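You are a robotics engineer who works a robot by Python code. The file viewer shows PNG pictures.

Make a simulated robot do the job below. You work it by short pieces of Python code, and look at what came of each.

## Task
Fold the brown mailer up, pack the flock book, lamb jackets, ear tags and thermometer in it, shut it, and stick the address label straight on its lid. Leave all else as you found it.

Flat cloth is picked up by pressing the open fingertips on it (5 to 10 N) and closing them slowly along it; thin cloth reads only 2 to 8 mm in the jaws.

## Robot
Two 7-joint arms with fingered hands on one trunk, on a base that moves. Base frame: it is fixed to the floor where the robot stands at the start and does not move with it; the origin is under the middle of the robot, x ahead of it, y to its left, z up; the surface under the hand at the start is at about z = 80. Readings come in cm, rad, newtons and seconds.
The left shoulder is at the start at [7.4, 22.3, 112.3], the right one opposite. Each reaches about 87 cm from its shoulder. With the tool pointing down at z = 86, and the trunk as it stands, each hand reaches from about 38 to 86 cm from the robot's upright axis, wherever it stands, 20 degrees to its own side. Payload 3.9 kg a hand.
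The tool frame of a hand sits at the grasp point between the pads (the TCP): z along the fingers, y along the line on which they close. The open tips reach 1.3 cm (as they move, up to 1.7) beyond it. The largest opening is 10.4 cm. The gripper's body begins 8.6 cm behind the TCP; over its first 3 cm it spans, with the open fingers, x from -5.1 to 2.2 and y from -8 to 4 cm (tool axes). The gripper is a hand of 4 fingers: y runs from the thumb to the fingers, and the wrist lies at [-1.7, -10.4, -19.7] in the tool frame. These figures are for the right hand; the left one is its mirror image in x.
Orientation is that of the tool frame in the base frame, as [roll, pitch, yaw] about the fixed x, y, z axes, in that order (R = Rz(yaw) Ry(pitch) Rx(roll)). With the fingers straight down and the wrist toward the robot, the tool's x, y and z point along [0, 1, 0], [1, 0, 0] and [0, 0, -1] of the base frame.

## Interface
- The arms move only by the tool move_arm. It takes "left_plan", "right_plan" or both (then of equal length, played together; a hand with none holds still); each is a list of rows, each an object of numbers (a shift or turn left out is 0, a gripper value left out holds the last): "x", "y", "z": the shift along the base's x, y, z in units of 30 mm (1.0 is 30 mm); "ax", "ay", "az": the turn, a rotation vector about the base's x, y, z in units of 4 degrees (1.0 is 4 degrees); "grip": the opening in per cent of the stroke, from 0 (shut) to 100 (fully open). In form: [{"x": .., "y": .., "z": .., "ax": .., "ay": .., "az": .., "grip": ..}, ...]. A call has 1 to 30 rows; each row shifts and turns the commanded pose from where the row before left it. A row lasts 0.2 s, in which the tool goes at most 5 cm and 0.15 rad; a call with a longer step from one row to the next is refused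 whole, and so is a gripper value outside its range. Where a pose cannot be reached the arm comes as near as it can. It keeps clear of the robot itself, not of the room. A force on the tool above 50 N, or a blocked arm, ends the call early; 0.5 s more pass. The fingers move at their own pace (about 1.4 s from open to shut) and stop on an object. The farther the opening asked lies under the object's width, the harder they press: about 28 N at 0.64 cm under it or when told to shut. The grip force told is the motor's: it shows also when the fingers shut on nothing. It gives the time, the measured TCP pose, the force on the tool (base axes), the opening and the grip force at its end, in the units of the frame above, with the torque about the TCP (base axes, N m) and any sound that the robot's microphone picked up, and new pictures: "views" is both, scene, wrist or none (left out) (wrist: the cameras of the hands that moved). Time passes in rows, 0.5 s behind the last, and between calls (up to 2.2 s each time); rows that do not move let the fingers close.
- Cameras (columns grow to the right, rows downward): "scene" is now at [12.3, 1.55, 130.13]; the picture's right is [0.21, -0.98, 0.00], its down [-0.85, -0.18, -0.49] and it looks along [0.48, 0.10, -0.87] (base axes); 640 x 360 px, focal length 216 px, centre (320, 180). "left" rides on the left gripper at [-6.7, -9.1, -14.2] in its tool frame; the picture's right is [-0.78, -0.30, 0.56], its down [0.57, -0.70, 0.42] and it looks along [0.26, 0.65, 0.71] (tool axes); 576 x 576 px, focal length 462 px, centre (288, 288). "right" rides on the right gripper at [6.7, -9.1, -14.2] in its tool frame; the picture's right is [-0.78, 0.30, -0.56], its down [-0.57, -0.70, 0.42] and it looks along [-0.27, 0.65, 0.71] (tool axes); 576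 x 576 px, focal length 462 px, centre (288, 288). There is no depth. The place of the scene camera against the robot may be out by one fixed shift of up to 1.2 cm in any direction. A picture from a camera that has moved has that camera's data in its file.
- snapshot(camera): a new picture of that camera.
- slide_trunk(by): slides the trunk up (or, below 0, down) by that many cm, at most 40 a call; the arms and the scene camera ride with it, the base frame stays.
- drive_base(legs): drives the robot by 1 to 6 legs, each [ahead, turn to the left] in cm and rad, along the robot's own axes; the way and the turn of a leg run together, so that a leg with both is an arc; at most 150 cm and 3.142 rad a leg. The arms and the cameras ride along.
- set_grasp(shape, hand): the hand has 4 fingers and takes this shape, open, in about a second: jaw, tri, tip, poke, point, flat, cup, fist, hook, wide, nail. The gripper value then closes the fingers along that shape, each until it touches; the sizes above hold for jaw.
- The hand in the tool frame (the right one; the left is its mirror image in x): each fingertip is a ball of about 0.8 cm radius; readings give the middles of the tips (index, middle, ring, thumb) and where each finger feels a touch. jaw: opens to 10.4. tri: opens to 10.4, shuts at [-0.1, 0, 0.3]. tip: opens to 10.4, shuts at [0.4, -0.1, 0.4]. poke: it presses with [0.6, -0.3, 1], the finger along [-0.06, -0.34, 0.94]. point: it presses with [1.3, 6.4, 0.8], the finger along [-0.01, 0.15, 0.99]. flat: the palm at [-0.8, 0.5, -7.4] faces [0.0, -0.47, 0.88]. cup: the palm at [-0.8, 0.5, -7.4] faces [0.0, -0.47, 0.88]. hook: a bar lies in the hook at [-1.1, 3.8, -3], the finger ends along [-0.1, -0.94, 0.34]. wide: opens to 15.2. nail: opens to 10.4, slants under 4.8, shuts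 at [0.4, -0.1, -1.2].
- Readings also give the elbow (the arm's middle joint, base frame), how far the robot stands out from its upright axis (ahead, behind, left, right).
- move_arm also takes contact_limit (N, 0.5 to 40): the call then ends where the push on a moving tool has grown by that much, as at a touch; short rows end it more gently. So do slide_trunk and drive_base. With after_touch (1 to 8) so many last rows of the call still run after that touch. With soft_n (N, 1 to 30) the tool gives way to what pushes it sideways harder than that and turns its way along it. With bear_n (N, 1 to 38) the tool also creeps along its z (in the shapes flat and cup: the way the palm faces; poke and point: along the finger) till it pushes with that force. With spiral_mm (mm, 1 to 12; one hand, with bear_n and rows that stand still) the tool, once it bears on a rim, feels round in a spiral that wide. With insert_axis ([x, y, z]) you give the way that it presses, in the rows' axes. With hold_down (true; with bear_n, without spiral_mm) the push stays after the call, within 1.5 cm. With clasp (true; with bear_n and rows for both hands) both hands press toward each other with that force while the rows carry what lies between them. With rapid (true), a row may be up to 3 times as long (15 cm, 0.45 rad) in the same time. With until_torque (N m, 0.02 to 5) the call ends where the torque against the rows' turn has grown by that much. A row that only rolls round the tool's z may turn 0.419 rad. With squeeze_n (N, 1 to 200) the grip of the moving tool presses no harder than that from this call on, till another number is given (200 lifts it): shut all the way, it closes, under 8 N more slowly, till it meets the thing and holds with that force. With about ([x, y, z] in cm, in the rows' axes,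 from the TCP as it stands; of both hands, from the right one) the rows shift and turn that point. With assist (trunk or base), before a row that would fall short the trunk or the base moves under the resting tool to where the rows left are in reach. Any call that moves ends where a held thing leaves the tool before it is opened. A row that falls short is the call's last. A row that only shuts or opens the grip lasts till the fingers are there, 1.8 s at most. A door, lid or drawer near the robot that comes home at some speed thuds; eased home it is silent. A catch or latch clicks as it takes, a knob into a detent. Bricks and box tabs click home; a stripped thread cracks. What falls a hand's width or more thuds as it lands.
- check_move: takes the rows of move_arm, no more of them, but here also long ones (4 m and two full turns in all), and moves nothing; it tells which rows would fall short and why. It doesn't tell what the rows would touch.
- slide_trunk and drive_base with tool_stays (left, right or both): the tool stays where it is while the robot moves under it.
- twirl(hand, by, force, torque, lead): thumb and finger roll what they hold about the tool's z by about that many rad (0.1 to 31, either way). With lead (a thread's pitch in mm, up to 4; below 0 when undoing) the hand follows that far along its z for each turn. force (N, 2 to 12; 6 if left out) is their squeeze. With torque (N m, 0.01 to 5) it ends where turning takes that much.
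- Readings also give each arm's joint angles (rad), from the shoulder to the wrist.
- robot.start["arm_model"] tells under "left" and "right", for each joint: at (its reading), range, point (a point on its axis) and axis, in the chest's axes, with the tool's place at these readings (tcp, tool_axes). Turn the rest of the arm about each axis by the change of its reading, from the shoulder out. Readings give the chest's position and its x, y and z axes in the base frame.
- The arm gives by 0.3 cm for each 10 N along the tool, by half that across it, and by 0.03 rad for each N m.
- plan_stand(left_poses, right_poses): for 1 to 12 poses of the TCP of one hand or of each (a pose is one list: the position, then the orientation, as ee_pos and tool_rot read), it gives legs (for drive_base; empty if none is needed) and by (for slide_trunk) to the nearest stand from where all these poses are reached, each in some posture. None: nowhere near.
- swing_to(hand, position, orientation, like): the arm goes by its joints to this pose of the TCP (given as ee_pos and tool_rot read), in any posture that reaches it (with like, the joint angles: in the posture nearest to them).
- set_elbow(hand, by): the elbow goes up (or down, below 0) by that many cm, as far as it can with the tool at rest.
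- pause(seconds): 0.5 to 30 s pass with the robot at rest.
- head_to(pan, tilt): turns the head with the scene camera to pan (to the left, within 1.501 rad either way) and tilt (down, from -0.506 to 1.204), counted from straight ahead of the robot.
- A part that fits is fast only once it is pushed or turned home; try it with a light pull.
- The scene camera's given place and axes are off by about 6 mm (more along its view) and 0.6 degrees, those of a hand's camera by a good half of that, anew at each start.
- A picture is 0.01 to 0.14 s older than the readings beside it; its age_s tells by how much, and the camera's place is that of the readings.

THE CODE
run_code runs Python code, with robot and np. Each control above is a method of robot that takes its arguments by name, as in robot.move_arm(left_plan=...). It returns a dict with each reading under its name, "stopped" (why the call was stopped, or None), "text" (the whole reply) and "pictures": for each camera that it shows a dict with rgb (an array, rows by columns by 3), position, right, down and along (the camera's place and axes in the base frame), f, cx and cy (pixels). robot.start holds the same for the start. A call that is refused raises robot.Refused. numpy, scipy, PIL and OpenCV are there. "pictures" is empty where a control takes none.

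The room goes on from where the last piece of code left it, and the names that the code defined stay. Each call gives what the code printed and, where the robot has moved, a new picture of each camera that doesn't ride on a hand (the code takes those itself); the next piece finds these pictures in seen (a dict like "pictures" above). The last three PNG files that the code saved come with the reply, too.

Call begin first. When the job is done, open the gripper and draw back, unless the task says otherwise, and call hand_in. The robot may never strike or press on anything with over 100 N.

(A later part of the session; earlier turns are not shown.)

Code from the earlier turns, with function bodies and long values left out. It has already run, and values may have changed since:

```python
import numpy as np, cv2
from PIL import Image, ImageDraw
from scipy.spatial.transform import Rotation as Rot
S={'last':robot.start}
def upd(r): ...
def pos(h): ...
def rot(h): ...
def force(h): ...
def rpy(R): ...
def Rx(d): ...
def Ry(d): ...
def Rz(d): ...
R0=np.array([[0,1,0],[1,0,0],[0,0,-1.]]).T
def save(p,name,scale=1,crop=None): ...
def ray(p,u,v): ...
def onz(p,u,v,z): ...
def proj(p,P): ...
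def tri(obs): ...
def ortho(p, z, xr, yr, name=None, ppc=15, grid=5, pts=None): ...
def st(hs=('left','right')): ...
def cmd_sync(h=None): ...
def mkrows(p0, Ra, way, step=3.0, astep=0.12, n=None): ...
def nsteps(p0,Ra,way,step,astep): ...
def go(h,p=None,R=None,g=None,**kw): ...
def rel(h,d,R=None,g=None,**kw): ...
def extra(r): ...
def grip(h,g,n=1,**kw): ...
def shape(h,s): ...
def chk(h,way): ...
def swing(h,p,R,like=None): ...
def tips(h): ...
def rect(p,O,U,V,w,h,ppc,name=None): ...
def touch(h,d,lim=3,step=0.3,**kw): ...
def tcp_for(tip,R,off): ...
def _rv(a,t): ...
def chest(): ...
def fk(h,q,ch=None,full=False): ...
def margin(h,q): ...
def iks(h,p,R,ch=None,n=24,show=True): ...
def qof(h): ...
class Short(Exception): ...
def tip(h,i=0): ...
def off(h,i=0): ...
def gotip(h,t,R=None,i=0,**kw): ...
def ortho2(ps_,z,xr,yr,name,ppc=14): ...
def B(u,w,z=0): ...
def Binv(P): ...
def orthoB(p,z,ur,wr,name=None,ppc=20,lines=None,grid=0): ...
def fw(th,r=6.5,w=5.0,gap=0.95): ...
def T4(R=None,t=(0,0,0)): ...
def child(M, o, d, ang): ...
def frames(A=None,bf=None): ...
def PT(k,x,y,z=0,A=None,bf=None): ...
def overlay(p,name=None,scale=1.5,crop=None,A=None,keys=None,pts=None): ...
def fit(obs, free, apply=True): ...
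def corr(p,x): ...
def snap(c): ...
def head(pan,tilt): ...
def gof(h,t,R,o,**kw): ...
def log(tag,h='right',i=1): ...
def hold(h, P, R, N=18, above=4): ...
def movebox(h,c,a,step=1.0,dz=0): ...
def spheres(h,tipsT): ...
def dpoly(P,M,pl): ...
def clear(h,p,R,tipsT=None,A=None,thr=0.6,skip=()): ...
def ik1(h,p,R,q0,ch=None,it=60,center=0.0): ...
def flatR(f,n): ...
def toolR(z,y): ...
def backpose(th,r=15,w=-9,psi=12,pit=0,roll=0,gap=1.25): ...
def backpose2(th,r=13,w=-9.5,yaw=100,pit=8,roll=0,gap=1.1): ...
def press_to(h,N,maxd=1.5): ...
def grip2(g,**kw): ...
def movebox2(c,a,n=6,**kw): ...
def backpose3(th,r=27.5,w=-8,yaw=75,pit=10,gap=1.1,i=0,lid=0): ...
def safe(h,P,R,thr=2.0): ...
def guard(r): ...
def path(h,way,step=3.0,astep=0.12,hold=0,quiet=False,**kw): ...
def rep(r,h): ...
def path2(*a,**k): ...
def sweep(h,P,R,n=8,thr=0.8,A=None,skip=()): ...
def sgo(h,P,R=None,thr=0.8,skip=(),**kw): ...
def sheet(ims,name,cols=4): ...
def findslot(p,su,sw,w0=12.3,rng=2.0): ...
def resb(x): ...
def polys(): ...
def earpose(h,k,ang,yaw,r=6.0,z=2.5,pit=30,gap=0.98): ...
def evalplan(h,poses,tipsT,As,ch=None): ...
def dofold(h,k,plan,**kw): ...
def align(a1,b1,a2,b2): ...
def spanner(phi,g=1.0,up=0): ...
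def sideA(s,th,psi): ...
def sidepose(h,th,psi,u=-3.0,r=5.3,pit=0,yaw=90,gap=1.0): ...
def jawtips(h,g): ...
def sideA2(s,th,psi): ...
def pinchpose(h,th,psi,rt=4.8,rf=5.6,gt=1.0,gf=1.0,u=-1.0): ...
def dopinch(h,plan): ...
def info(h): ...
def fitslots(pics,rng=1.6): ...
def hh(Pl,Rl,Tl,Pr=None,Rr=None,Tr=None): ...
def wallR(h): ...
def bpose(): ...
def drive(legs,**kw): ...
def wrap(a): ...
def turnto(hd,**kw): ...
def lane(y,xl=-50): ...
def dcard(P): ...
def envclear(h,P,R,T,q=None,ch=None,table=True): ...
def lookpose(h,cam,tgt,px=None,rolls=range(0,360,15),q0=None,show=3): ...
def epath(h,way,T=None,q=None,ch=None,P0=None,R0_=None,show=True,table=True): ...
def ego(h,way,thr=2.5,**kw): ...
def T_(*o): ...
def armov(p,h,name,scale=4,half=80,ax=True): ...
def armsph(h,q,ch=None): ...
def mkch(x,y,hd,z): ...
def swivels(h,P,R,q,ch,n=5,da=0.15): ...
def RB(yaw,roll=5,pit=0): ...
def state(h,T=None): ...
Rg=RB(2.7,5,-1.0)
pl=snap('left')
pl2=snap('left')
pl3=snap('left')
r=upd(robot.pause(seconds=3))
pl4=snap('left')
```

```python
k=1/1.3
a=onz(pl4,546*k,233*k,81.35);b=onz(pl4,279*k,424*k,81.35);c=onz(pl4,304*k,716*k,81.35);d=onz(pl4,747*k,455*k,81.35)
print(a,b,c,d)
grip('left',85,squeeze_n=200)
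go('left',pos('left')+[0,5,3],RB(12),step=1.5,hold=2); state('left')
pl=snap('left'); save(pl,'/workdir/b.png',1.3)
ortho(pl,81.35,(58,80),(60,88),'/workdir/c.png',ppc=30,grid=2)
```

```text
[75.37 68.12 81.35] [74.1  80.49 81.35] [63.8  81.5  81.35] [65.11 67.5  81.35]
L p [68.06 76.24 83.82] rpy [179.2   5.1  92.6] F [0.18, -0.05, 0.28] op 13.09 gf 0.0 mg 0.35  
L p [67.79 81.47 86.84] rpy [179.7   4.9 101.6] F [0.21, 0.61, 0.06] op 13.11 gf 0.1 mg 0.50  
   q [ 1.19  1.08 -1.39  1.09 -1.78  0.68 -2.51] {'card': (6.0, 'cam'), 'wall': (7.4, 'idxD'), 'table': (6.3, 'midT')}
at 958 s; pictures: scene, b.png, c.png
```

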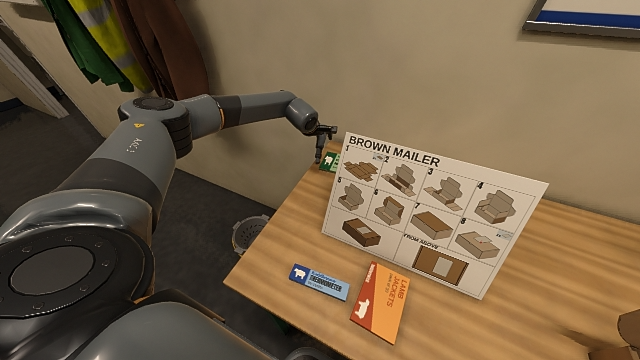

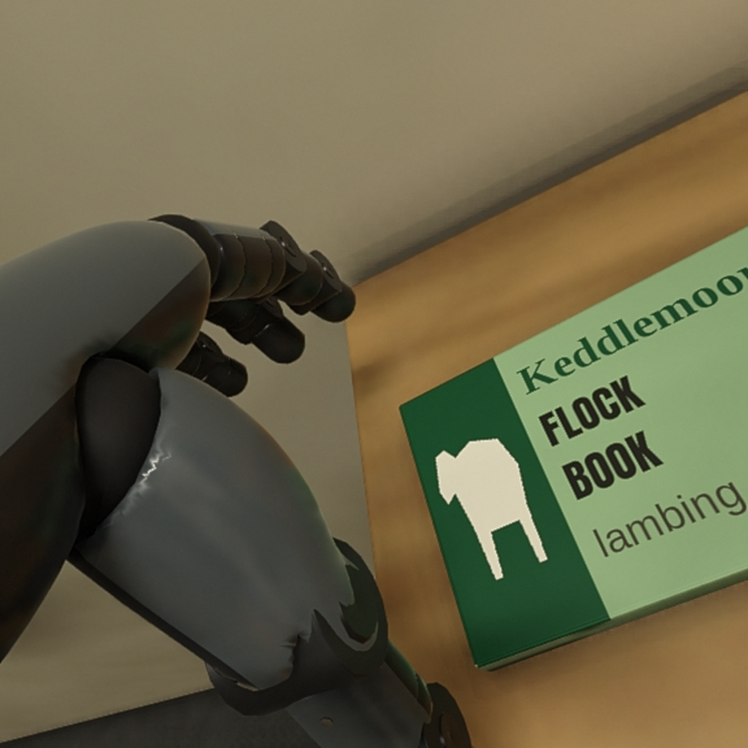

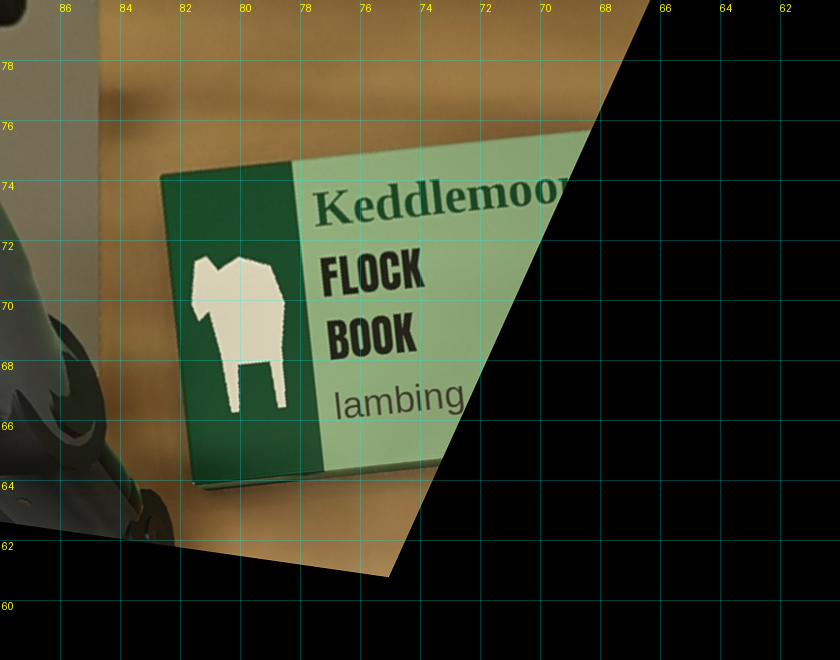

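```python
Rg=RB(5.8,3.0,-1.3);Pb=np.array([69.7,74.4,81.2])
ego('left',[(Pb+[0,1,2.2],Rg),(Pb+[0,0,1.2],Rg)],step=1.0,thr=1.0,contact_limit=3); state('left')
grip('left',80)
go('left',Pb+[0,0,-1.0],Rg,step=0.15,contact_limit=3,hold=2); print(tips('left'),S['last'].get('left_touch'))
r=upd(robot.move_arm(left_plan=[{'grip':75.}]+[{'x':0.}]*3,bear_n=4)); rep(r,'left'); print(tips('left'),S['last'].get('left_touch'))
r=upd(robot.move_arm(left_plan=[{'grip':55.}]*2+[{'x':0.}]*4,bear_n=4,squeeze_n=10)); rep(r,'left'); print(tips('left'),S['last'].get('left_touch'))
pl=snap('left'); save(pl,'/workdir/b.png',1.3)
```

```text
path {'card': (4.2, 'wrist'), 'wall': (5.5, 'idxD'), 'table': (1.9, 'thT')} mg 0.47 err 0.000
L p [69.88 74.45 82.38] rpy [178.9   2.5  96.1] F [0.2, -0.7, 0.3] op 13.11 gf 0.1 mg 0.50  
   q [ 1.2   0.85 -1.42  0.94 -1.86  0.64 -2.5 ] {'card': (4.2, 'wrist'), 'wall': (5.3, 'idxD'), 'table': (1.9, 'thT')}
L p [69.88 74.44 82.39] rpy [178.9   2.5  96.1] F [0.07, 0.28, 0.14] op 12.12 gf 0.0 mg 0.50  
L p [69.86 74.28 80.54] rpy [178.6   2.9  96.1] F [0.1, -0.2, 0.1] op 12.22 gf 0.0 mg 0.50 -m-T contact stop in row 15 
[[76.6  73.72 80.97]
 [76.62 76.14 80.79]
 [76.22 78.57 81.04]
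 [63.06 73.55 80.78]] [None, [1.6, 7.25, 0.81], None, [-0.03, -6.87, 0.4]]
L p [69.77 74.19 81.07] rpy [178.9   3.   95.6] F [-1.97, -0.84, 6.26] op 11.26 gf 6.2 mg 0.47 imrT 
[[75.87 73.6  81.12]
 [75.77 75.93 80.88]
 [75.49 78.29 81.02]
 [64.03 73.59 80.88]] [[-1.19, 5.44, -0.16], [1.54, 6.2, 0.75], [3.53, 5.41, -0.16], [0.12, -5.43, 0.2]]
L p [69.91 74.3  81.17] rpy [178.6   3.1  95.7] F [0.32, -0.13, 4.83] op 10.39 gf 10.5 mg 0.47 imrT 
[[75.9  73.67 81.03]
 [75.72 75.97 80.97]
 [75.5  78.43 81.1 ]
 [64.1  73.62 80.91]] [[-1.17, 5.3, 0.15], [1.13, 5.24, 0.34], [3.54, 5.33, -0.13], [0.01, -5.19, -0.16]]
at 969 s; pictures: scene, b.png
```

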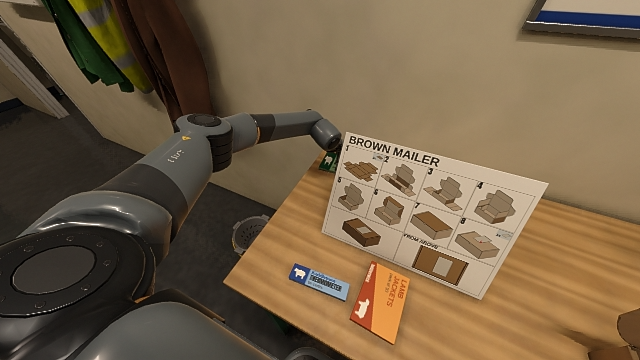

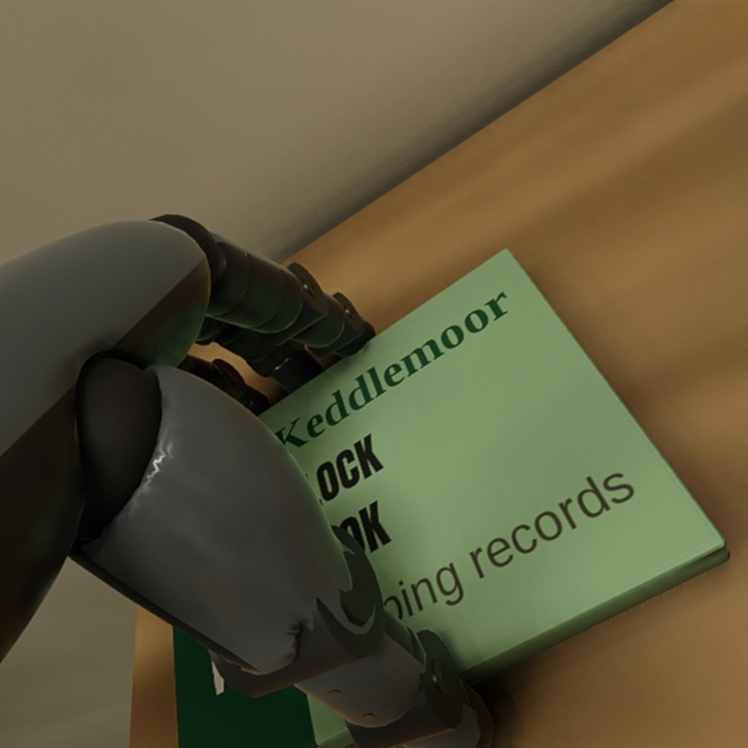

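```python
def gstate(h):
    r=S['last'];print('  t',r['time'],'F',r.get(h+'_mean force',r[h+'_contact_force']),'op',r[h+'_opening'],'gf',r[h+'_gripper_force'],r.get(h+'_touch'),r['stopped'])
go('left',pos('left')+[0,0,1.2],Rg,step=0.3,hold=3); gstate('left')
pa=snap('left')
for i in range(5):
    r=upd(robot.pause(seconds=5)); gstate('left')
    if r['left_gripper_force']<3: break
pb=snap('left')
Image.fromarray(np.hstack([pa['rgb'],pb['rgb']]).astype(np.uint8)).save('/workdir/b.png')
```

```text
L p [69.95 74.29 81.87] rpy [178.8   3.1  95.7] F [0.03, 0.05, -1.43] op 10.39 gf 9.9 mg 0.48 imrT 
  t 970.7 F [0.03, 0.05, -1.43] op 10.39 gf 9.9 [[-1.27, 5.18, 0.21], [1.07, 5.3, 0.42], [3.49, 5.31, 0.04], [-0.06, -5.16, -0.11]] None
  t 975.7 F [-0.01, -0.06, -1.4] op 9.95 gf 10.0 [[-1.21, 5.24, 0.45], [1.1, 5.3, 0.3], [3.55, 5.29, -0.03], [0.01, -5.24, -0.04]] None
  t 980.7 F [-0.04, 0.09, -1.41] op 9.68 gf 9.6 [[-1.2, 5.26, 0.51], [1.08, 5.33, 0.25], [3.52, 5.3, 0.05], [0.03, -5.2, -0.16]] None
  t 985.7 F [-0.39, -0.06, -0.12] op 9.24 gf 5.3 [[-1.1, 4.74, 1.3], [0.92, 5.66, 1.23], None, [0.14, -4.82, 0.92]] None
  t 990.7 F [-0.97, -0.16, 4.26] op 9.25 gf 5.4 [[-1.1, 4.78, 1.21], [0.99, 5.55, 1.15], None, [0.07, -4.81, 0.87]] None
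  t 995.7 F [-1.12, 0.0, 4.32] op 9.25 gf 5.5 [[-1.07, 4.95, 1.14], [1.0, 5.61, 1.18], None, [0.15, -4.76, 0.93]] None
at 996 s; pictures: scene, b.png
```

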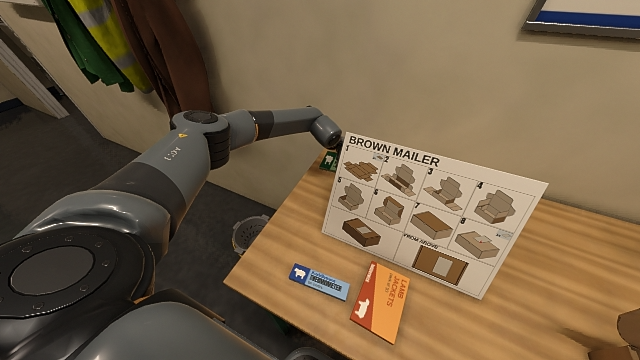

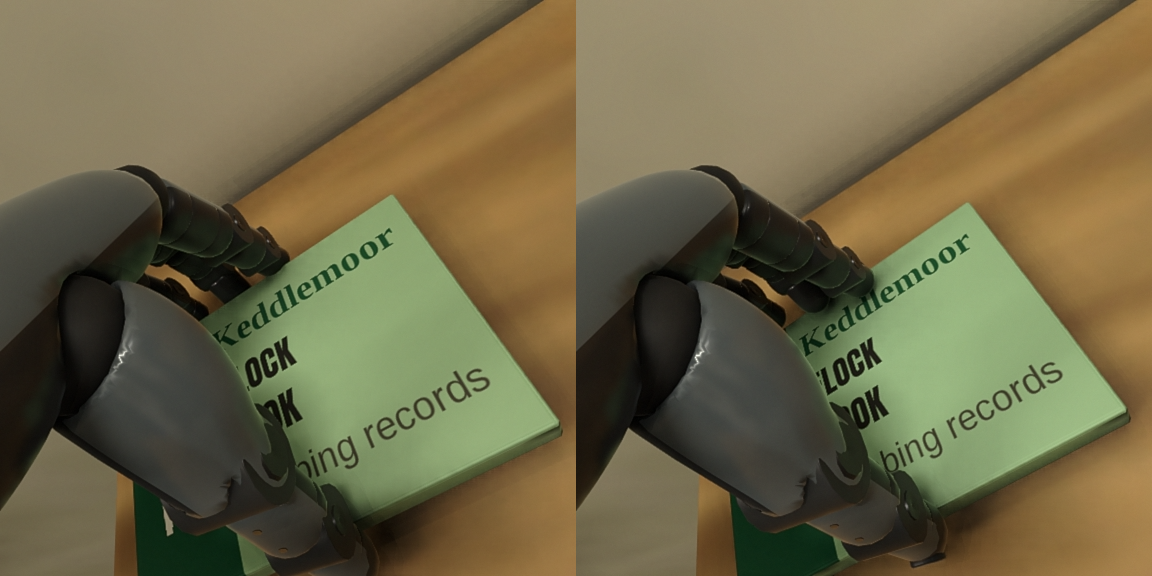

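```python
grip('left',82,squeeze_n=200)
go('left',pos('left')+[0,0,1.0],Rg,step=0.5,hold=2)
pl=snap('left'); ortho(pl,81.35,(58,80),(60,88),'/workdir/c.png',ppc=30,grid=2)
```

```text
L p [70.12 74.31 82.5 ] rpy [178.4   3.2  95.6] F [-0.12, 0.17, 0.1] op 12.05 gf 0.0 mg 0.48  
L p [69.87 74.33 82.92] rpy [179.   3.  96.] F [0.32, 0.23, -0.1] op 12.05 gf 0.0 mg 0.49
at 1003 s; pictures: scene, c.png
```

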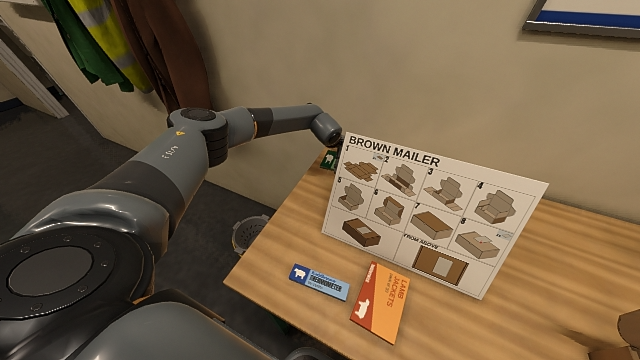

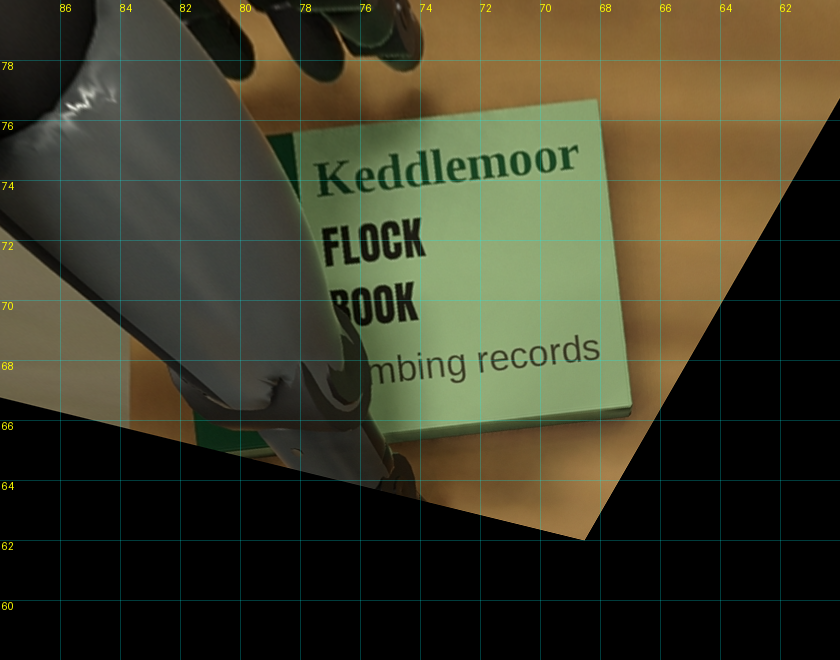

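```python
def gstate(h):
    r=S['last'];print('  t',r['time'],'F',r.get(h+'_mean force',r[h+'_contact_force']),'op',r[h+'_opening'],'gf',r[h+'_gripper_force'],r['stopped'],'\n      tips',np.array(r[h+'_fingertips'])[:,1:].tolist(),'touch',[None if a is None else a[1:] for a in (r.get(h+'_touch') or [])])
Rg=RB(6.1,2.5,0.0);Pb=np.array([70.8,74.3,81.2])
grip('left',83)
go('left',Pb+[0,0,1.4],Rg,step=0.5,hold=1)
go('left',Pb+[0,0,-1.0],Rg,step=0.2,contact_limit=3,hold=2)
r=upd(robot.move_arm(left_plan=[{'grip':76.}]+[{'x':0.}]*3,bear_n=8)); gstate('left')
r=upd(robot.move_arm(left_plan=[{'grip':67.}]*2+[{'x':0.}]*5,bear_n=10,squeeze_n=200)); gstate('left'); print(tips('left'))
r=upd(robot.move_arm(left_plan=[{'z':0.1}]*5+[{'x':0.}]*3)); gstate('left'); print(pos('left'))
pa=snap('left')
for i in range(6):
    r=upd(robot.pause(seconds=3)); gstate('left')
    if r['left_gripper_force']<2: break
pb=snap('left')
Image.fromarray(np.hstack([pa['rgb'],pb['rgb']]).astype(np.uint8)).save('/workdir/b.png')
```

```text
L p [69.86 74.33 82.91] rpy [179.   3.  96.] F [0.16, -0.22, -0.08] op 12.56 gf 0.0 mg 0.49  
L p [70.8  74.29 82.49] rpy [-180.     2.4   96.1] F [-0.4, -0.3, 0.7] op 12.57 gf 0.0 mg 0.42  
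L p [70.79 74.18 80.61] rpy [179.5   2.3  96.1] F [-1.07, -0.41, 2.2] op 12.55 gf 0.1 mg 0.42 -m-- contact stop in row 14 
  t 1010.0 F [-1.86, -0.55, 9.03] op 11.14 gf 0.9 None 
      tips [[6.25, 0.08], [6.27, 0.23], [6.06, -0.05], [-6.12, -0.03]] touch [[5.42, -0.29], [6.38, 0.99], None, [-6.09, 0.84]]
  t 1012.1 F [-0.12, -0.24, 10.09] op 9.76 gf 19.2 None 
      tips [[6.06, 0.14], [5.94, 0.29], [6.04, 0.04], [-5.7, 0.2]] touch [[5.37, -0.1], [6.05, 0.91], [5.42, -0.12], [-5.14, -0.15]]
[[77.05 73.62 81.23]
 [76.7  75.91 80.98]
 [76.53 78.34 81.14]
 [65.24 73.58 80.85]]
  t 1014.2 F [-0.02, 0.28, -0.36] op 10.02 gf 1.8 None 
      tips [[5.36, 0.39], [5.52, 0.35], [5.77, 0.13], [-5.9, 0.17]] touch [[5.04, 0.96], None, None, [-5.53, 0.78]]
[70.76 74.16 82.14]
  t 1017.2 F [-0.48, -0.16, 2.81] op 10.01 gf 0.5 None 
      tips [[5.45, 0.42], [5.52, 0.35], [5.91, 0.11], [-5.9, 0.17]] touch [[4.97, 0.9], [4.98, 0.82], None, [-5.44, 0.82]]
at 1017 s; pictures: scene, b.png
```

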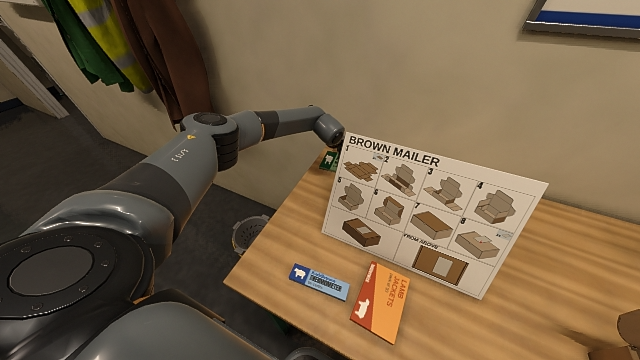

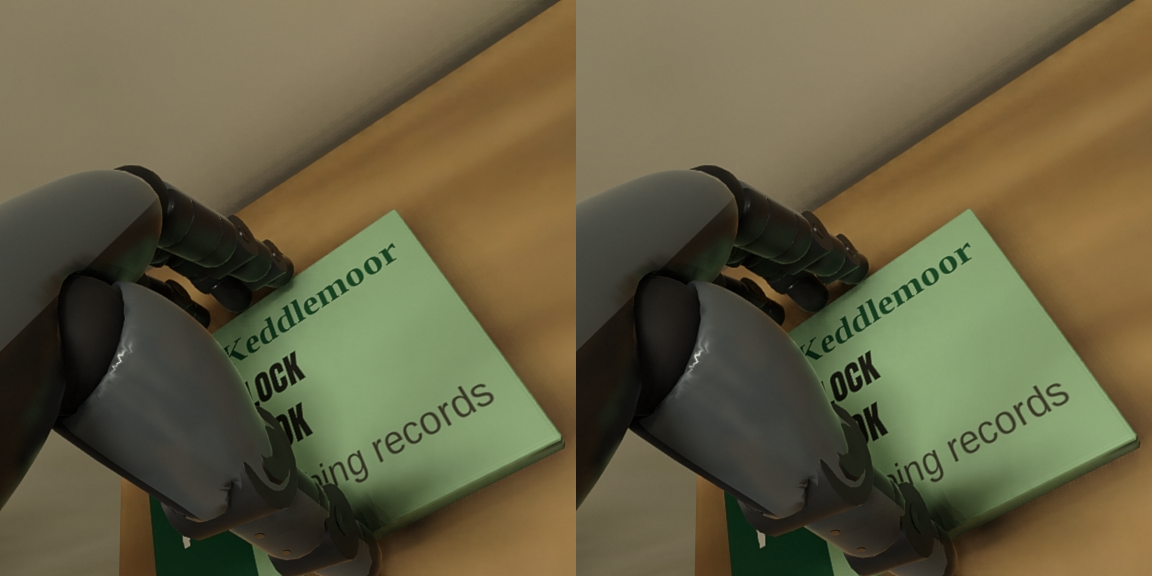

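```python
grip('left',84,squeeze_n=200)
go('left',pos('left')+[0,0,0.8],Rg,step=0.5,hold=2)
pl=snap('left'); ortho(pl,81.35,(58,80),(60,88),'/workdir/c.png',ppc=25,grid=2)
ps=head(0.35,0.95); ortho(ps,81.8,(12,46),(36,90),'/workdir/a.png',ppc=18,grid=2)
```

```text
L p [70.84 74.17 81.87] rpy [179.7   2.3  96.2] F [0.05, -0.08, 1.24] op 12.62 gf 0.1 mg 0.43  
L p [70.79 74.06 82.81] rpy [-179.9    2.5   96.1] F [-0.03, 0.44, -0.09] op 12.61 gf 0.1 mg 0.42
at 1021 s; pictures: scene, c.png, a.png
```

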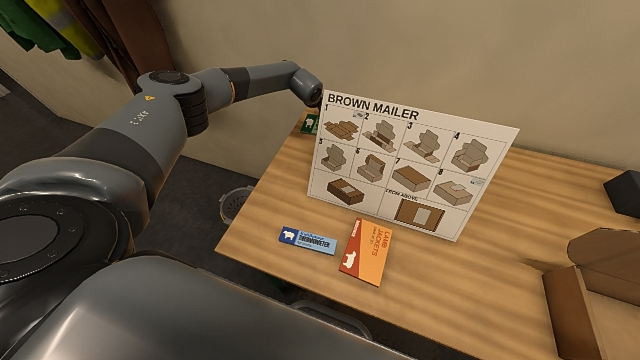

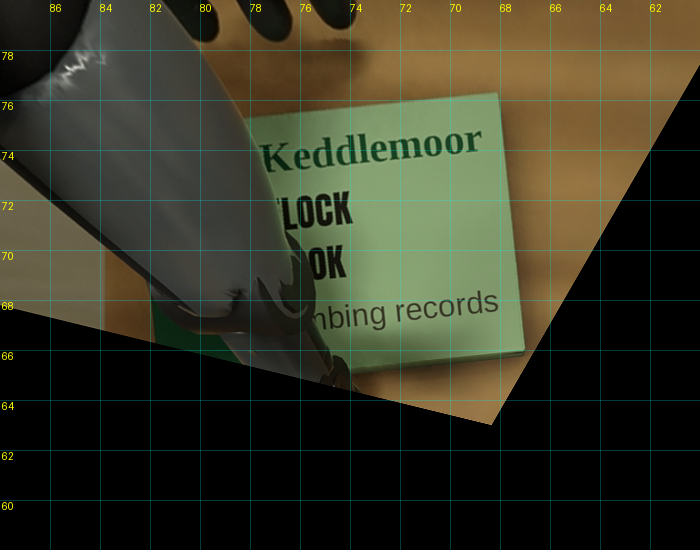

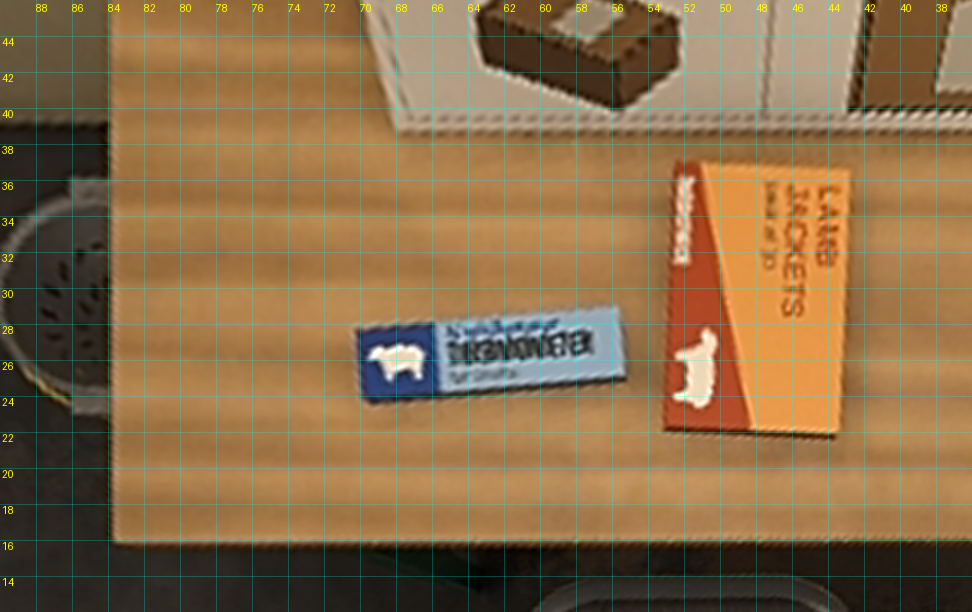

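```python
Rg=RB(6.0,5,-1.0);Pb=np.array([70.15,76.85,81.25])
go('left',Pb+[0,0,1.5],Rg,step=0.7,hold=1)
go('left',Pb+[0,0,-0.3],Rg,step=0.3,contact_limit=3,hold=1)
go('left',Pb+[0,0,0.0],Rg,step=0.3,hold=1)
grip('left',55,n=3,squeeze_n=8); gstate('left')
ego('left',[(np.array([69,80.2,81.3]),Rg)],thr=-1,step=0.7,hold=2); gstate('left'); state('left')
pl=snap('left'); ortho(pl,81.35,(58,80),(60,88),'/workdir/c.png',ppc=25,grid=2)
```

```text
L p [70.08 77.03 82.6 ] rpy [179.1   4.8  95.9] F [0.0, -0.2, 0.0] op 12.61 gf 0.0 mg 0.34  
L p [70.11 76.77 81.02] rpy [179.    5.3  96.2] F [0.8, -0.5, -0.7] op 12.61 gf 0.1 mg 0.34  
L p [70.19 77.02 81.27] rpy [178.8   5.   95.8] F [0.7, 0.7, -0.1] op 12.61 gf 0.1 mg 0.33  
L p [70.1  76.94 81.42] rpy [178.8   5.   95.9] F [-0.35, -0.16, 1.14] op 9.92 gf 8.3 mg 0.33 i-rT 
  t 1026.1 F [-0.35, -0.16, 1.14] op 9.92 gf 8.3 None 
      tips [[5.65, 0.36], [5.78, 0.31], [5.67, 0.02], [-6.19, 0.09]] touch [[5.08, 0.32], None, [5.1, -0.04], [-5.36, -0.06]]
  path {'card': (8.1, 'cam'), 'wall': (6.7, 'idxD'), 'table': (0.1, 'midT')} mg 0.26 err 0.000
L p [69.2  80.09 81.3 ] rpy [178.8   5.   95.9] F [0.64, -1.46, 3.41] op 9.91 gf 7.7 mg 0.26 imrT 
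  t 1027.6 F [0.64, -1.46, 3.41] op 9.91 gf 7.7 None 
      tips [[5.77, 0.23], [5.97, 0.28], [5.67, 0.02], [-6.12, 0.06]] touch [[5.17, 0.34], [5.15, 0.25], [5.06, -0.02], [-5.36, -0.07]]
   q [ 1.09  0.93 -1.35  0.9  -1.7   0.56 -2.74] {'card': (8.4, 'cam'), 'wall': (7.0, 'idxD'), 'table': (0.2, 'midT')}
at 1028 s; pictures: scene, c.png
```

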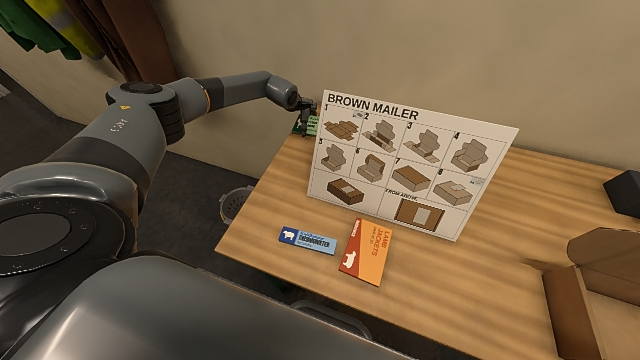

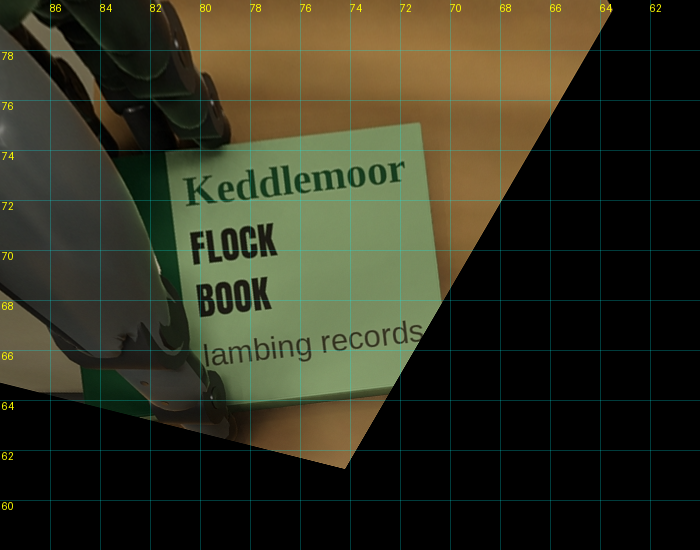

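```python
for i in range(3):
    drive([[-11.3,0]]); gstate('left'); print(pos('left')); state('left')
    if S['last']['left_gripper_force']<3 or S['last']['stopped']: break
    P=pos('left')
    if abs(P[1]-80.0)>0.4 or abs(P[2]-81.33)>0.2: go('left',np.array([P[0],80.0,81.33]),None,step=0.4,hold=1)
pl=snap('left'); ortho(pl,81.35,(24,46),(60,88),'/workdir/c.png',ppc=25,grid=2)
```

```text
base [-15.21  50.7    0.01] None ['left_touch: [[-1.25, 5.08, 0.23], [1.04, 5.15, 0.35], [3.42, 5.1, 0.09], [-0.07, -5.33, -0.01]]']
  t 1029.1 F [0.5, 0.3, 2.9] op 9.5 gf 7.9 None 
      tips [[5.65, 0.31], [5.86, 0.43], [5.67, 0.02], [-6.12, 0.16]] touch [[5.08, 0.23], [5.15, 0.35], [5.1, 0.09], [-5.33, -0.01]]
[57.91 80.01 81.38]
   q [ 1.09  0.94 -1.35  0.91 -1.7   0.55 -2.73] {'card': (2.5, 'cam'), 'wall': (18.4, 'idxD'), 'table': (0.1, 'thT')}
base [-25.93  51.1    0.01] None ['left_touch: [[-1.19, 5.09, 0.3], [1.13, 5.06, 0.35], [3.43, 4.98, -0.02], [0.06, -5.4, -0.04]]']
  t 1030.8 F [-1.0, 0.1, 2.1] op 10.29 gf 7.9 None 
      tips [[5.65, 0.31], [5.86, 0.43], [5.62, 0.0], [-6.12, 0.16]] touch [[5.09, 0.3], [5.06, 0.35], [4.98, -0.02], [-5.4, -0.04]]
[46.77 79.97 81.36]
   q [ 1.09  0.94 -1.35  0.91 -1.7   0.55 -2.73] {'card': (8.8, 'cam'), 'wall': (29.5, 'idxD'), 'table': (0.1, 'thT')}
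base [-37.63  50.42   0.01] None ['left_touch: [[-1.21, 5.05, 0.4], [1.12, 5.06, 0.42], [3.4, 5.13, 0.07], [-0.05, -5.44, -0.06]]']
  t 1032.5 F [-1.5, 0.6, 1.1] op 10.25 gf 8.2 None 
      tips [[5.65, 0.31], [5.86, 0.43], [5.77, -0.03], [-6.12, 0.16]] touch [[5.05, 0.4], [5.06, 0.42], [5.13, 0.07], [-5.44, -0.06]]
[35.37 79.89 81.36]
   q [ 1.09  0.94 -1.35  0.91 -1.7   0.55 -2.73] {'card': (9.8, 'idxT'), 'wall': (40.9, 'idxD'), 'table': (0.1, 'thT')}
at 1033 s; pictures: scene, c.png
```

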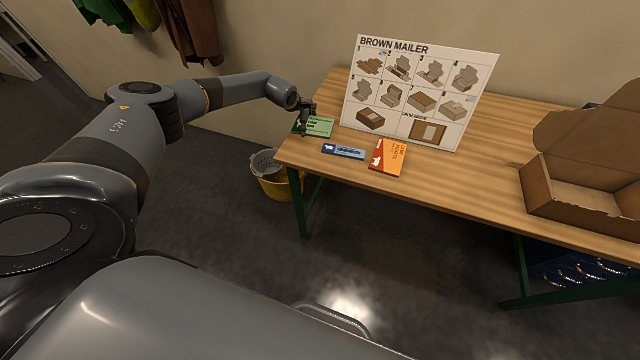

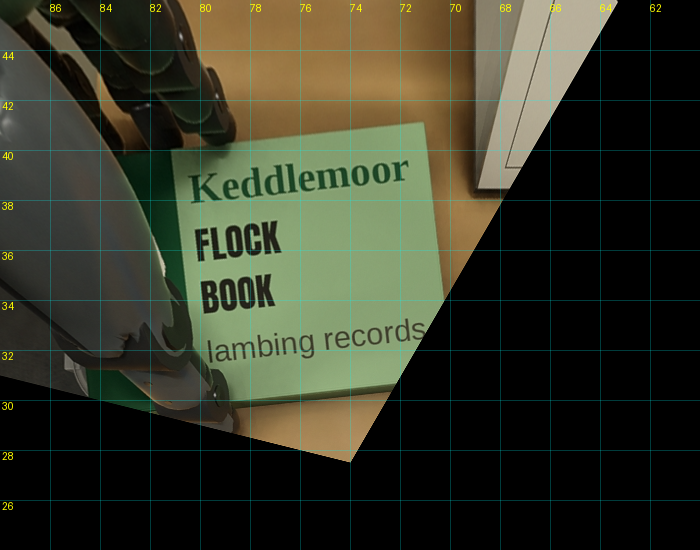

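```python
C0=np.array([35.3,77.75,0]);P0,Rr0=pos('left'),rot('left')
def bookpose(c,da):
    Rd=Rz(da);P=np.array([c[0],c[1],0])+Rd@(P0-C0);return P,Rd@Rr0
WAY=[bookpose((35,78.4),a) for a in (0,14,28,42,56,70,83.5)]+[bookpose((27,78.5),83.5),bookpose((18.8,78.5),83.5)]
q=qof('left');Pa,Ra=P0,Rr0
for w in WAY:
    m,e,q=epath('left',[w],q=q,P0=Pa,R0_=Ra,table=False);Pa,Ra=w;print(w[0],q,fk('left',q,None,True)[2][3])
chk('left',WAY)
```

```text
path {'card': (10.1, 'idxT'), 'wall': (41.1, 'idxD')} mg 0.26 err 0.000
[35.07 80.54 81.36] [ 1.08  0.96 -1.34  0.93 -1.69  0.55 -2.74] [ -7.04  90.6  113.22]
  path {'card': (11.1, 'idxT'), 'wall': (41.5, 'idxD')} mg 0.56 err 0.000
[34.55 80.49 81.36] [ 1.18  0.96 -1.45  1.02 -1.98  0.65 -2.18] [ -6.21  90.13 115.19]
  path {'card': (12.4, 'idxT'), 'wall': (42.3, 'idxD')} mg 0.72 err 0.000
[34.06 80.32 81.36] [ 1.22  0.93 -1.48  1.06 -2.14  0.83 -1.81] [ -5.27  89.01 115.75]
  path {'card': (11.3, 'thT'), 'wall': (43.4, 'idxD')} mg 0.66 err 0.000
[33.62 80.04 81.36] [ 1.25  0.86 -1.49  1.03 -2.2   1.02 -1.56] [ -4.16  87.29 115.63]
  path {'card': (9.9, 'thT'), 'wall': (44.7, 'idxD')} mg 0.65 err 0.000
[33.27 79.65 81.36] [ 1.27  0.77 -1.48  0.94 -2.21  1.19 -1.37] [ -2.96  84.94 115.1 ]
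  path {'card': (8.5, 'thT'), 'wall': (45.4, 'cam')} mg 0.66 err 0.000
[33.01 79.2  81.36] [ 1.28  0.66 -1.46  0.79 -2.19  1.33 -1.24] [ -1.8   81.86 114.29]
  path {'card': (6.7, 'cam'), 'wall': (43.0, 'cam')} mg 0.51 err 0.000
[32.88 78.71 81.36] [ 1.3   0.51 -1.43  0.55 -2.17  1.44 -1.15] [ -0.86  77.7  113.34]
  path {'card': (10.2, 'cam'), 'wall': (47.0, 'cam')} mg 0.45 err 0.000
[24.88 78.81 81.36] [ 1.25  0.82 -1.48  1.16 -2.15  1.56 -0.87] [ -3.57  86.18 115.29]
  path {'card': (17.3, 'cam'), 'wall': (55.1, 'cam')} mg 0.38 err 0.000
[16.68 78.81 81.36] [ 1.22  1.01 -1.51  1.55 -2.14  1.63 -0.67] [ -6.53  90.81 116.65]
every row is in reach
left fingertips at the last pose, as now bent (base frame): [[17.9, 84.5, 81.4], [15.6, 84.7, 81.1], [13.2, 84.6, 81.3], [16.5, 72.7, 81.1]]
at 1033 s; pictures: scene
```

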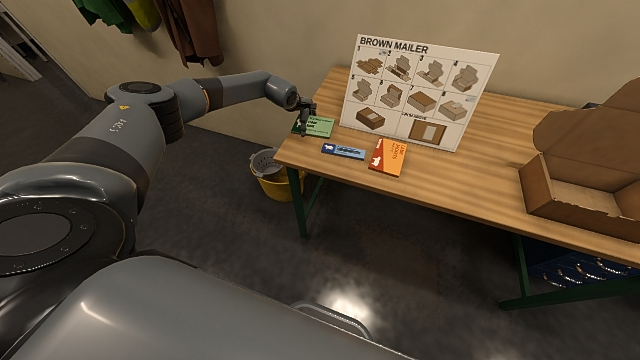

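```python
path('left',WAY[:7],step=1.0,astep=0.06,hold=2); gstate('left'); state('left')
pl=snap('left'); ortho(pl,81.35,(24,46),(64,90),'/workdir/c.png',ppc=25,grid=2)
```

```text
L p [32.99 78.62 81.5 ] rpy [178.    5.1 179.3] F [0.36, 0.11, 2.15] op 10.24 gf 8.2 mg 0.50 imrT 
  t 1039.9 F [0.36, 0.11, 2.15] op 10.24 gf 8.2 None 
      tips [[5.65, 0.31], [5.67, 0.4], [5.77, -0.03], [-6.2, 0.23]] touch [[5.07, 0.51], [5.11, 0.42], [5.08, 0.09], [-5.44, 0.02]]
   q [ 1.3   0.5  -1.42  0.54 -2.18  1.44 -1.15] {'card': (6.6, 'cam'), 'wall': (42.9, 'cam'), 'table': (0.2, 'thT')}
at 1040 s; pictures: scene, c.png
```

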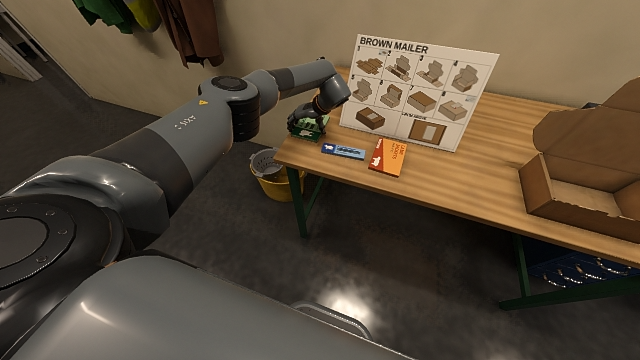

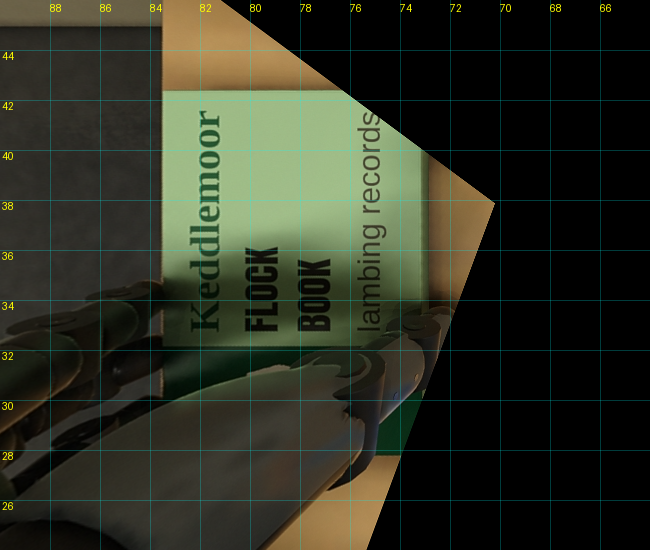

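```python
Rh=WAY[6][1]
go('left',np.array([25,78.6,81.3]),Rh,step=1.0,hold=1); gstate('left')
go('left',np.array([17.3,78.3,81.3]),Rh,step=0.8,hold=2); gstate('left')
try: grip('left',84,squeeze_n=200)
except Short: print('short',S['last']['stopped'])
go('left',pos('left')+[0,0,3],Rh,step=0.7)
go('left',np.array([12,80,92.]),Rh,step=1.5,hold=2)
pl=snap('left'); ortho(pl,81.35,(6,32),(64,90),'/workdir/c.png',ppc=25,grid=2); save(pl,'/workdir/b.png')
```

```text
L p [24.9  78.84 81.53] rpy [178.2   5.  179.6] F [3.2, 0.2, 6.0] op 10.06 gf 7.5 mg 0.44 imrT 
  t 1042.2 F [3.2, 0.2, 6.0] op 10.06 gf 7.5 None 
      tips [[5.7, 0.44], [5.73, 0.49], [5.77, -0.03], [-6.2, 0.23]] touch [[5.1, 0.46], [5.09, 0.35], [5.1, 0.07], [-5.46, 0.16]]
L p [17.52 78.2  81.42] rpy [178.4   5.4 179.3] F [2.79, 0.5, 6.51] op 10.1 gf 8.0 mg 0.38 imrT 
  t 1045.1 F [2.79, 0.5, 6.51] op 10.1 gf 8.0 None 
      tips [[5.72, 0.27], [5.7, 0.42], [5.77, -0.03], [-6.2, 0.23]] touch [[5.11, 0.43], [5.08, 0.3], [5.1, -0.14], [-5.36, -0.03]]
L p [17.5  78.19 81.47] rpy [178.4   5.4 179.3] F [0.1, 0.21, 0.2] op 12.9 gf 0.0 mg 0.38  
L p [17.19 78.17 83.94] rpy [178.6   5.  179.3] F [0.3, -0.3, -0.6] op 12.86 gf 0.1 mg 0.34  
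L p [12.12 80.03 92.04] rpy [178.6   5.  179.3] F [-0.54, -0.45, 0.22] op 12.86 gf 0.0 mg 0.23
at 1051 s; pictures: scene, c.png, b.png
```

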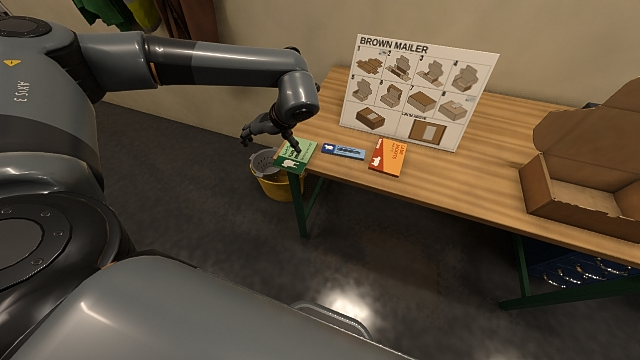

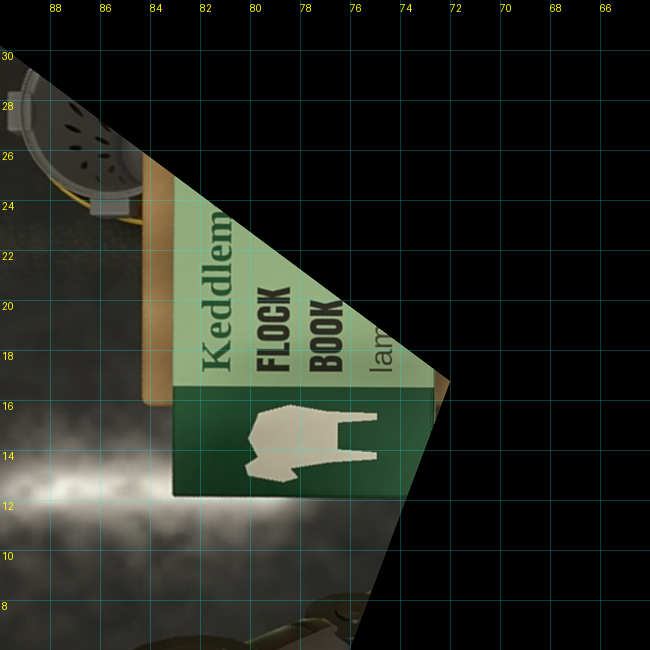

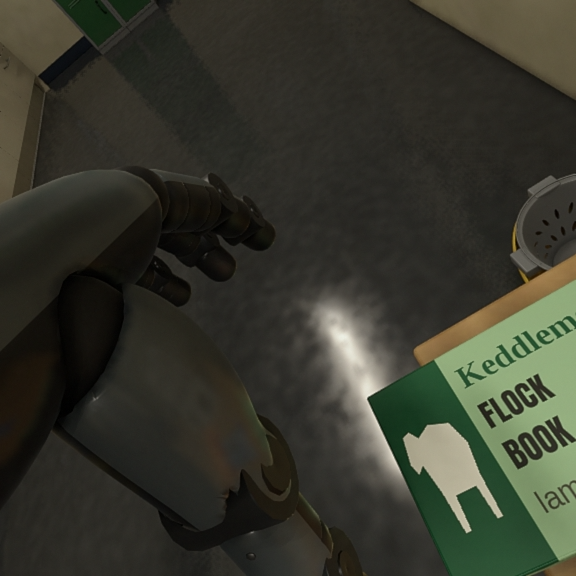

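```python
def Rup(el,yaw=0):  # palm up, fingers pointing ahead and down by el; thumb on top
    return Rz(yaw)@Ry(el)@toolR([1,0,0],[0,0,-1])
def follow(h,poses,q,ch=None,show=True,center=0.25):
    mm=9;me=0;Pa,Ra=poses[0]
    for Pb,Rb in poses:
        rv=Rot.from_matrix(Rb@Ra.T).as_rotvec();n=max(1,int(max(np.linalg.norm(Pb-Pa)/3,np.linalg.norm(rv)/0.15)))
        for s in np.linspace(0,1,n+1)[1:]:
            q,e=ik1(h,Pa+(Pb-Pa)*s,Rot.from_rotvec(rv*s).as_matrix()@Ra,q,ch,it=22,center=center);mm=min(mm,margin(h,q));me=max(me,e)
        Pa,Ra=Pb,Rb
        if show: print('    ',np.round(Pb,1),q,'%.2f %.3f'%(margin(h,q),e))
    return mm,me,q
Pp=np.array([14.9,78.3,80.65]);E=np.array([26.7,78.3,80])
def ladder(th,dl=0): return E+Ry(th)@(Pp-E),Rup(th+dl)
Rhang=Rz(-90)@R0
for base in [(-45,52,0,112),(-45,52,0,125),(-38,50.4,0,118)]:
    ch=mkch(*base);print(base)
    poses=[(Pp-[8,0,0],Rup(0)),ladder(0),ladder(25),ladder(50),(np.array([19,76,100.]),Rup(75,35)),(np.array([18,70,104.]),Rhang)]
    for q in iks('left',*poses[0],ch,n=16,show=False)[:4]:
        mm,me,qe=follow('left',poses,q,ch,show=False);print('  ',q,'->',qe,'%.2f %.3f'%(mm,me))
```

```text
(-45, 52, 0, 112)
   [-0.36  0.34  0.05  2.19 -2.84  0.9   0.08] -> [ 1.54  1.05 -1.44  0.99 -0.73  1.44  1.77] 0.01 0.000
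   [-0.39 -0.22 -0.15  2.22 -0.13 -0.94  3.  ] -> [ 2.34  0.05  2.57  1.86 -1.44 -1.62  3.  ] 0.00 0.895
(-45, 52, 0, 125)
   [-0.39  0.01  0.11  1.78 -2.71  0.53 -0.45] -> [ 1.2   0.96 -1.16  1.   -0.98  1.34  1.72] 0.03 0.000
   [-0.39 -0.27 -0.04  1.86 -0.02 -0.59  2.87] -> [ 2.13 -0.08  2.57  1.84 -1.22 -1.53  3.  ] 0.00 0.820
(-38, 50.4, 0, 118)
   [ 0.16  1.41 -1.29  2.16 -0.66 -0.88 -1.11] -> [ 1.3   1.33 -1.08  1.71  2.22 -1.26 -0.95] 0.26 0.000
   [-0.65  0.08  0.11  2.14 -2.65  0.64 -0.39] -> [ 1.32  1.3  -1.31  1.41 -0.81  1.27  1.83] 0.05 0.000
   [-0.67 -0.2  -0.17  2.24  0.02 -0.72  2.87] -> [ 2.28  0.03  2.57  1.96 -1.47 -1.65  3.  ] 0.00 0.718
at 1051 s; pictures: none, as the robot has not moved
```

```python
drive([[-9,0]])
shape('left','jaw'); grip('left',40)
Pp=np.array([14.6,78.3,80.65])
poses=[(np.array([2,78.3,88.]),Rup(10)),(Pp-[6,0,0],Rup(0)),ladder(0),ladder(25),ladder(50),(np.array([19,76,100.]),Rup(75,35)),(np.array([14,70,104.]),Rhang)]
q1,e=ik1('left',*poses[0],np.array([0.16,1.41,-1.29,2.16,-0.66,-0.88,-1.11]),center=0.1);print(q1,e)
follow('left',poses,q1,center=0.1)
q0=qof('left');print(q0)
for s in np.linspace(0,1,9):
    q=q0+(q1-q0)*s;P,R=fk('left',q);print(np.round(P),envclear('left',P,R,jawtips('left',40),q))
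```

```text
base [-46.64  50.36   0.01] None []
left jaw [[-1.21, 5.89, 0.28], [1.07, 5.97, 0.41], [3.5, 5.99, -0.05], [0.02, -6.04, 0.15]] []
L p [ 3.01 79.95 92.  ] rpy [178.6   5.  179.3] F [0.1, -0.03, 0.04] op 4.26 gf 0.1 mg 0.23  
[ 0.39  1.59 -1.22  2.4  -0.02 -0.87 -1.46] 7.909635776351348e-08
     [ 2.  78.3 88. ] [ 0.39  1.59 -1.21  2.4  -0.02 -0.87 -1.46] 0.11 0.000
     [ 8.6 78.3 80.6] [ 0.34  1.23 -1.2   1.94 -0.38 -0.76 -1.33] 0.57 0.000
     [14.6 78.3 80.6] [ 0.46  1.13 -1.21  1.78 -0.25 -0.69 -1.42] 0.74 0.000
     [16.  78.3 85.7] [ 0.92  1.27 -1.36  1.96  0.8  -0.91 -1.97] 0.56 0.000
     [19.4 78.3 89.7] [ 1.24  1.06 -1.33  1.54  1.52 -1.33 -2.42] 0.58 0.000
     [ 19.  76. 100.] [ 1.51  0.75 -1.28  0.85  1.96 -1.82 -2.09] 0.19 0.000
     [ 14.  70. 104.] [ 1.39  1.16 -1.15  1.45  2.21 -1.32 -1.03] 0.65 0.000
[ 1.33  1.28 -1.44  1.87 -2.02  1.78 -0.69]
[ 3. 80. 92.] {'card': (38.2, 'cam'), 'wall': (73.0, 'cam'), 'table': (16.4, 'idxT')}
[-2. 71. 87.] {'card': (39.8, 'cam'), 'wall': (76.2, 'cam'), 'table': (16.9, 'idxD')}
[-5. 63. 87.] {'card': (41.9, 'cam'), 'wall': (78.7, 'cam'), 'table': (19.5, 'idxP')}
[-6. 56. 91.] {'card': (43.6, 'cam'), 'wall': (80.2, 'cam'), 'table': (21.4, 'idxP')}
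[-4. 54. 95.] {'card': (43.2, 'idxD'), 'wall': (81.0, 'cam'), 'table': (21.3, 'idxD')}
[ 0. 55. 98.] {'card': (40.2, 'idxD'), 'wall': (81.3, 'idxT'), 'table': (19.5, 'idxD')}
[ 4. 61. 97.] {'card': (36.3, 'idxT'), 'wall': (77.4, 'idxT'), 'table': (16.6, 'idxD')}
[ 5. 69. 93.] {'card': (34.3, 'idxT'), 'wall': (76.6, 'idxT'), 'table': (13.8, 'idxT')}
[ 2. 78. 88.] {'card': (38.1, 'ringT'), 'wall': (79.9, 'thT'), 'table': (14.4, 'midT')}
at 1055 s; pictures: scene
```

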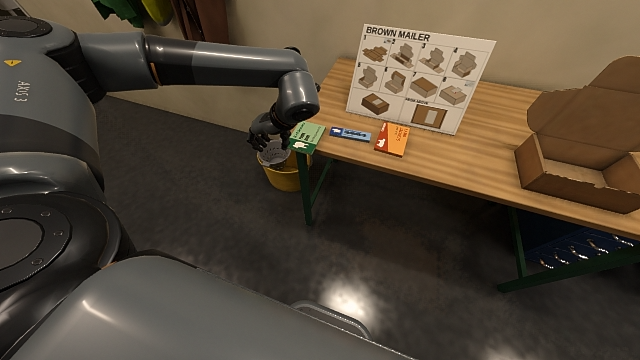

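```python
Pq=(np.array([3,78.3,85.]),Rup(3))
q1,e=ik1('left',*Pq,q1,center=0.1);print(q1)
try:
    swing('left',*Pq,like=q1)
except Exception as ex: print('ERR',ex)
state('left')
pl=snap('left'); save(pl,'/workdir/b.png')
```

```text
[ 0.29  1.45 -1.21  2.24 -0.32 -0.84 -1.33]
L p [ 2.94 78.26 84.98] rpy [-93.    0.3 -89.9] F [0.0, 0.1, -0.3] op 4.25 gf 0.0 mg 0.28  
   q [ 0.29  1.45 -1.22  2.24 -0.33 -0.85 -1.33] {'card': (36.5, 'ringT'), 'wall': (79.3, 'thT'), 'table': (12.4, 'midT')}
at 1059 s; pictures: scene, b.png
```

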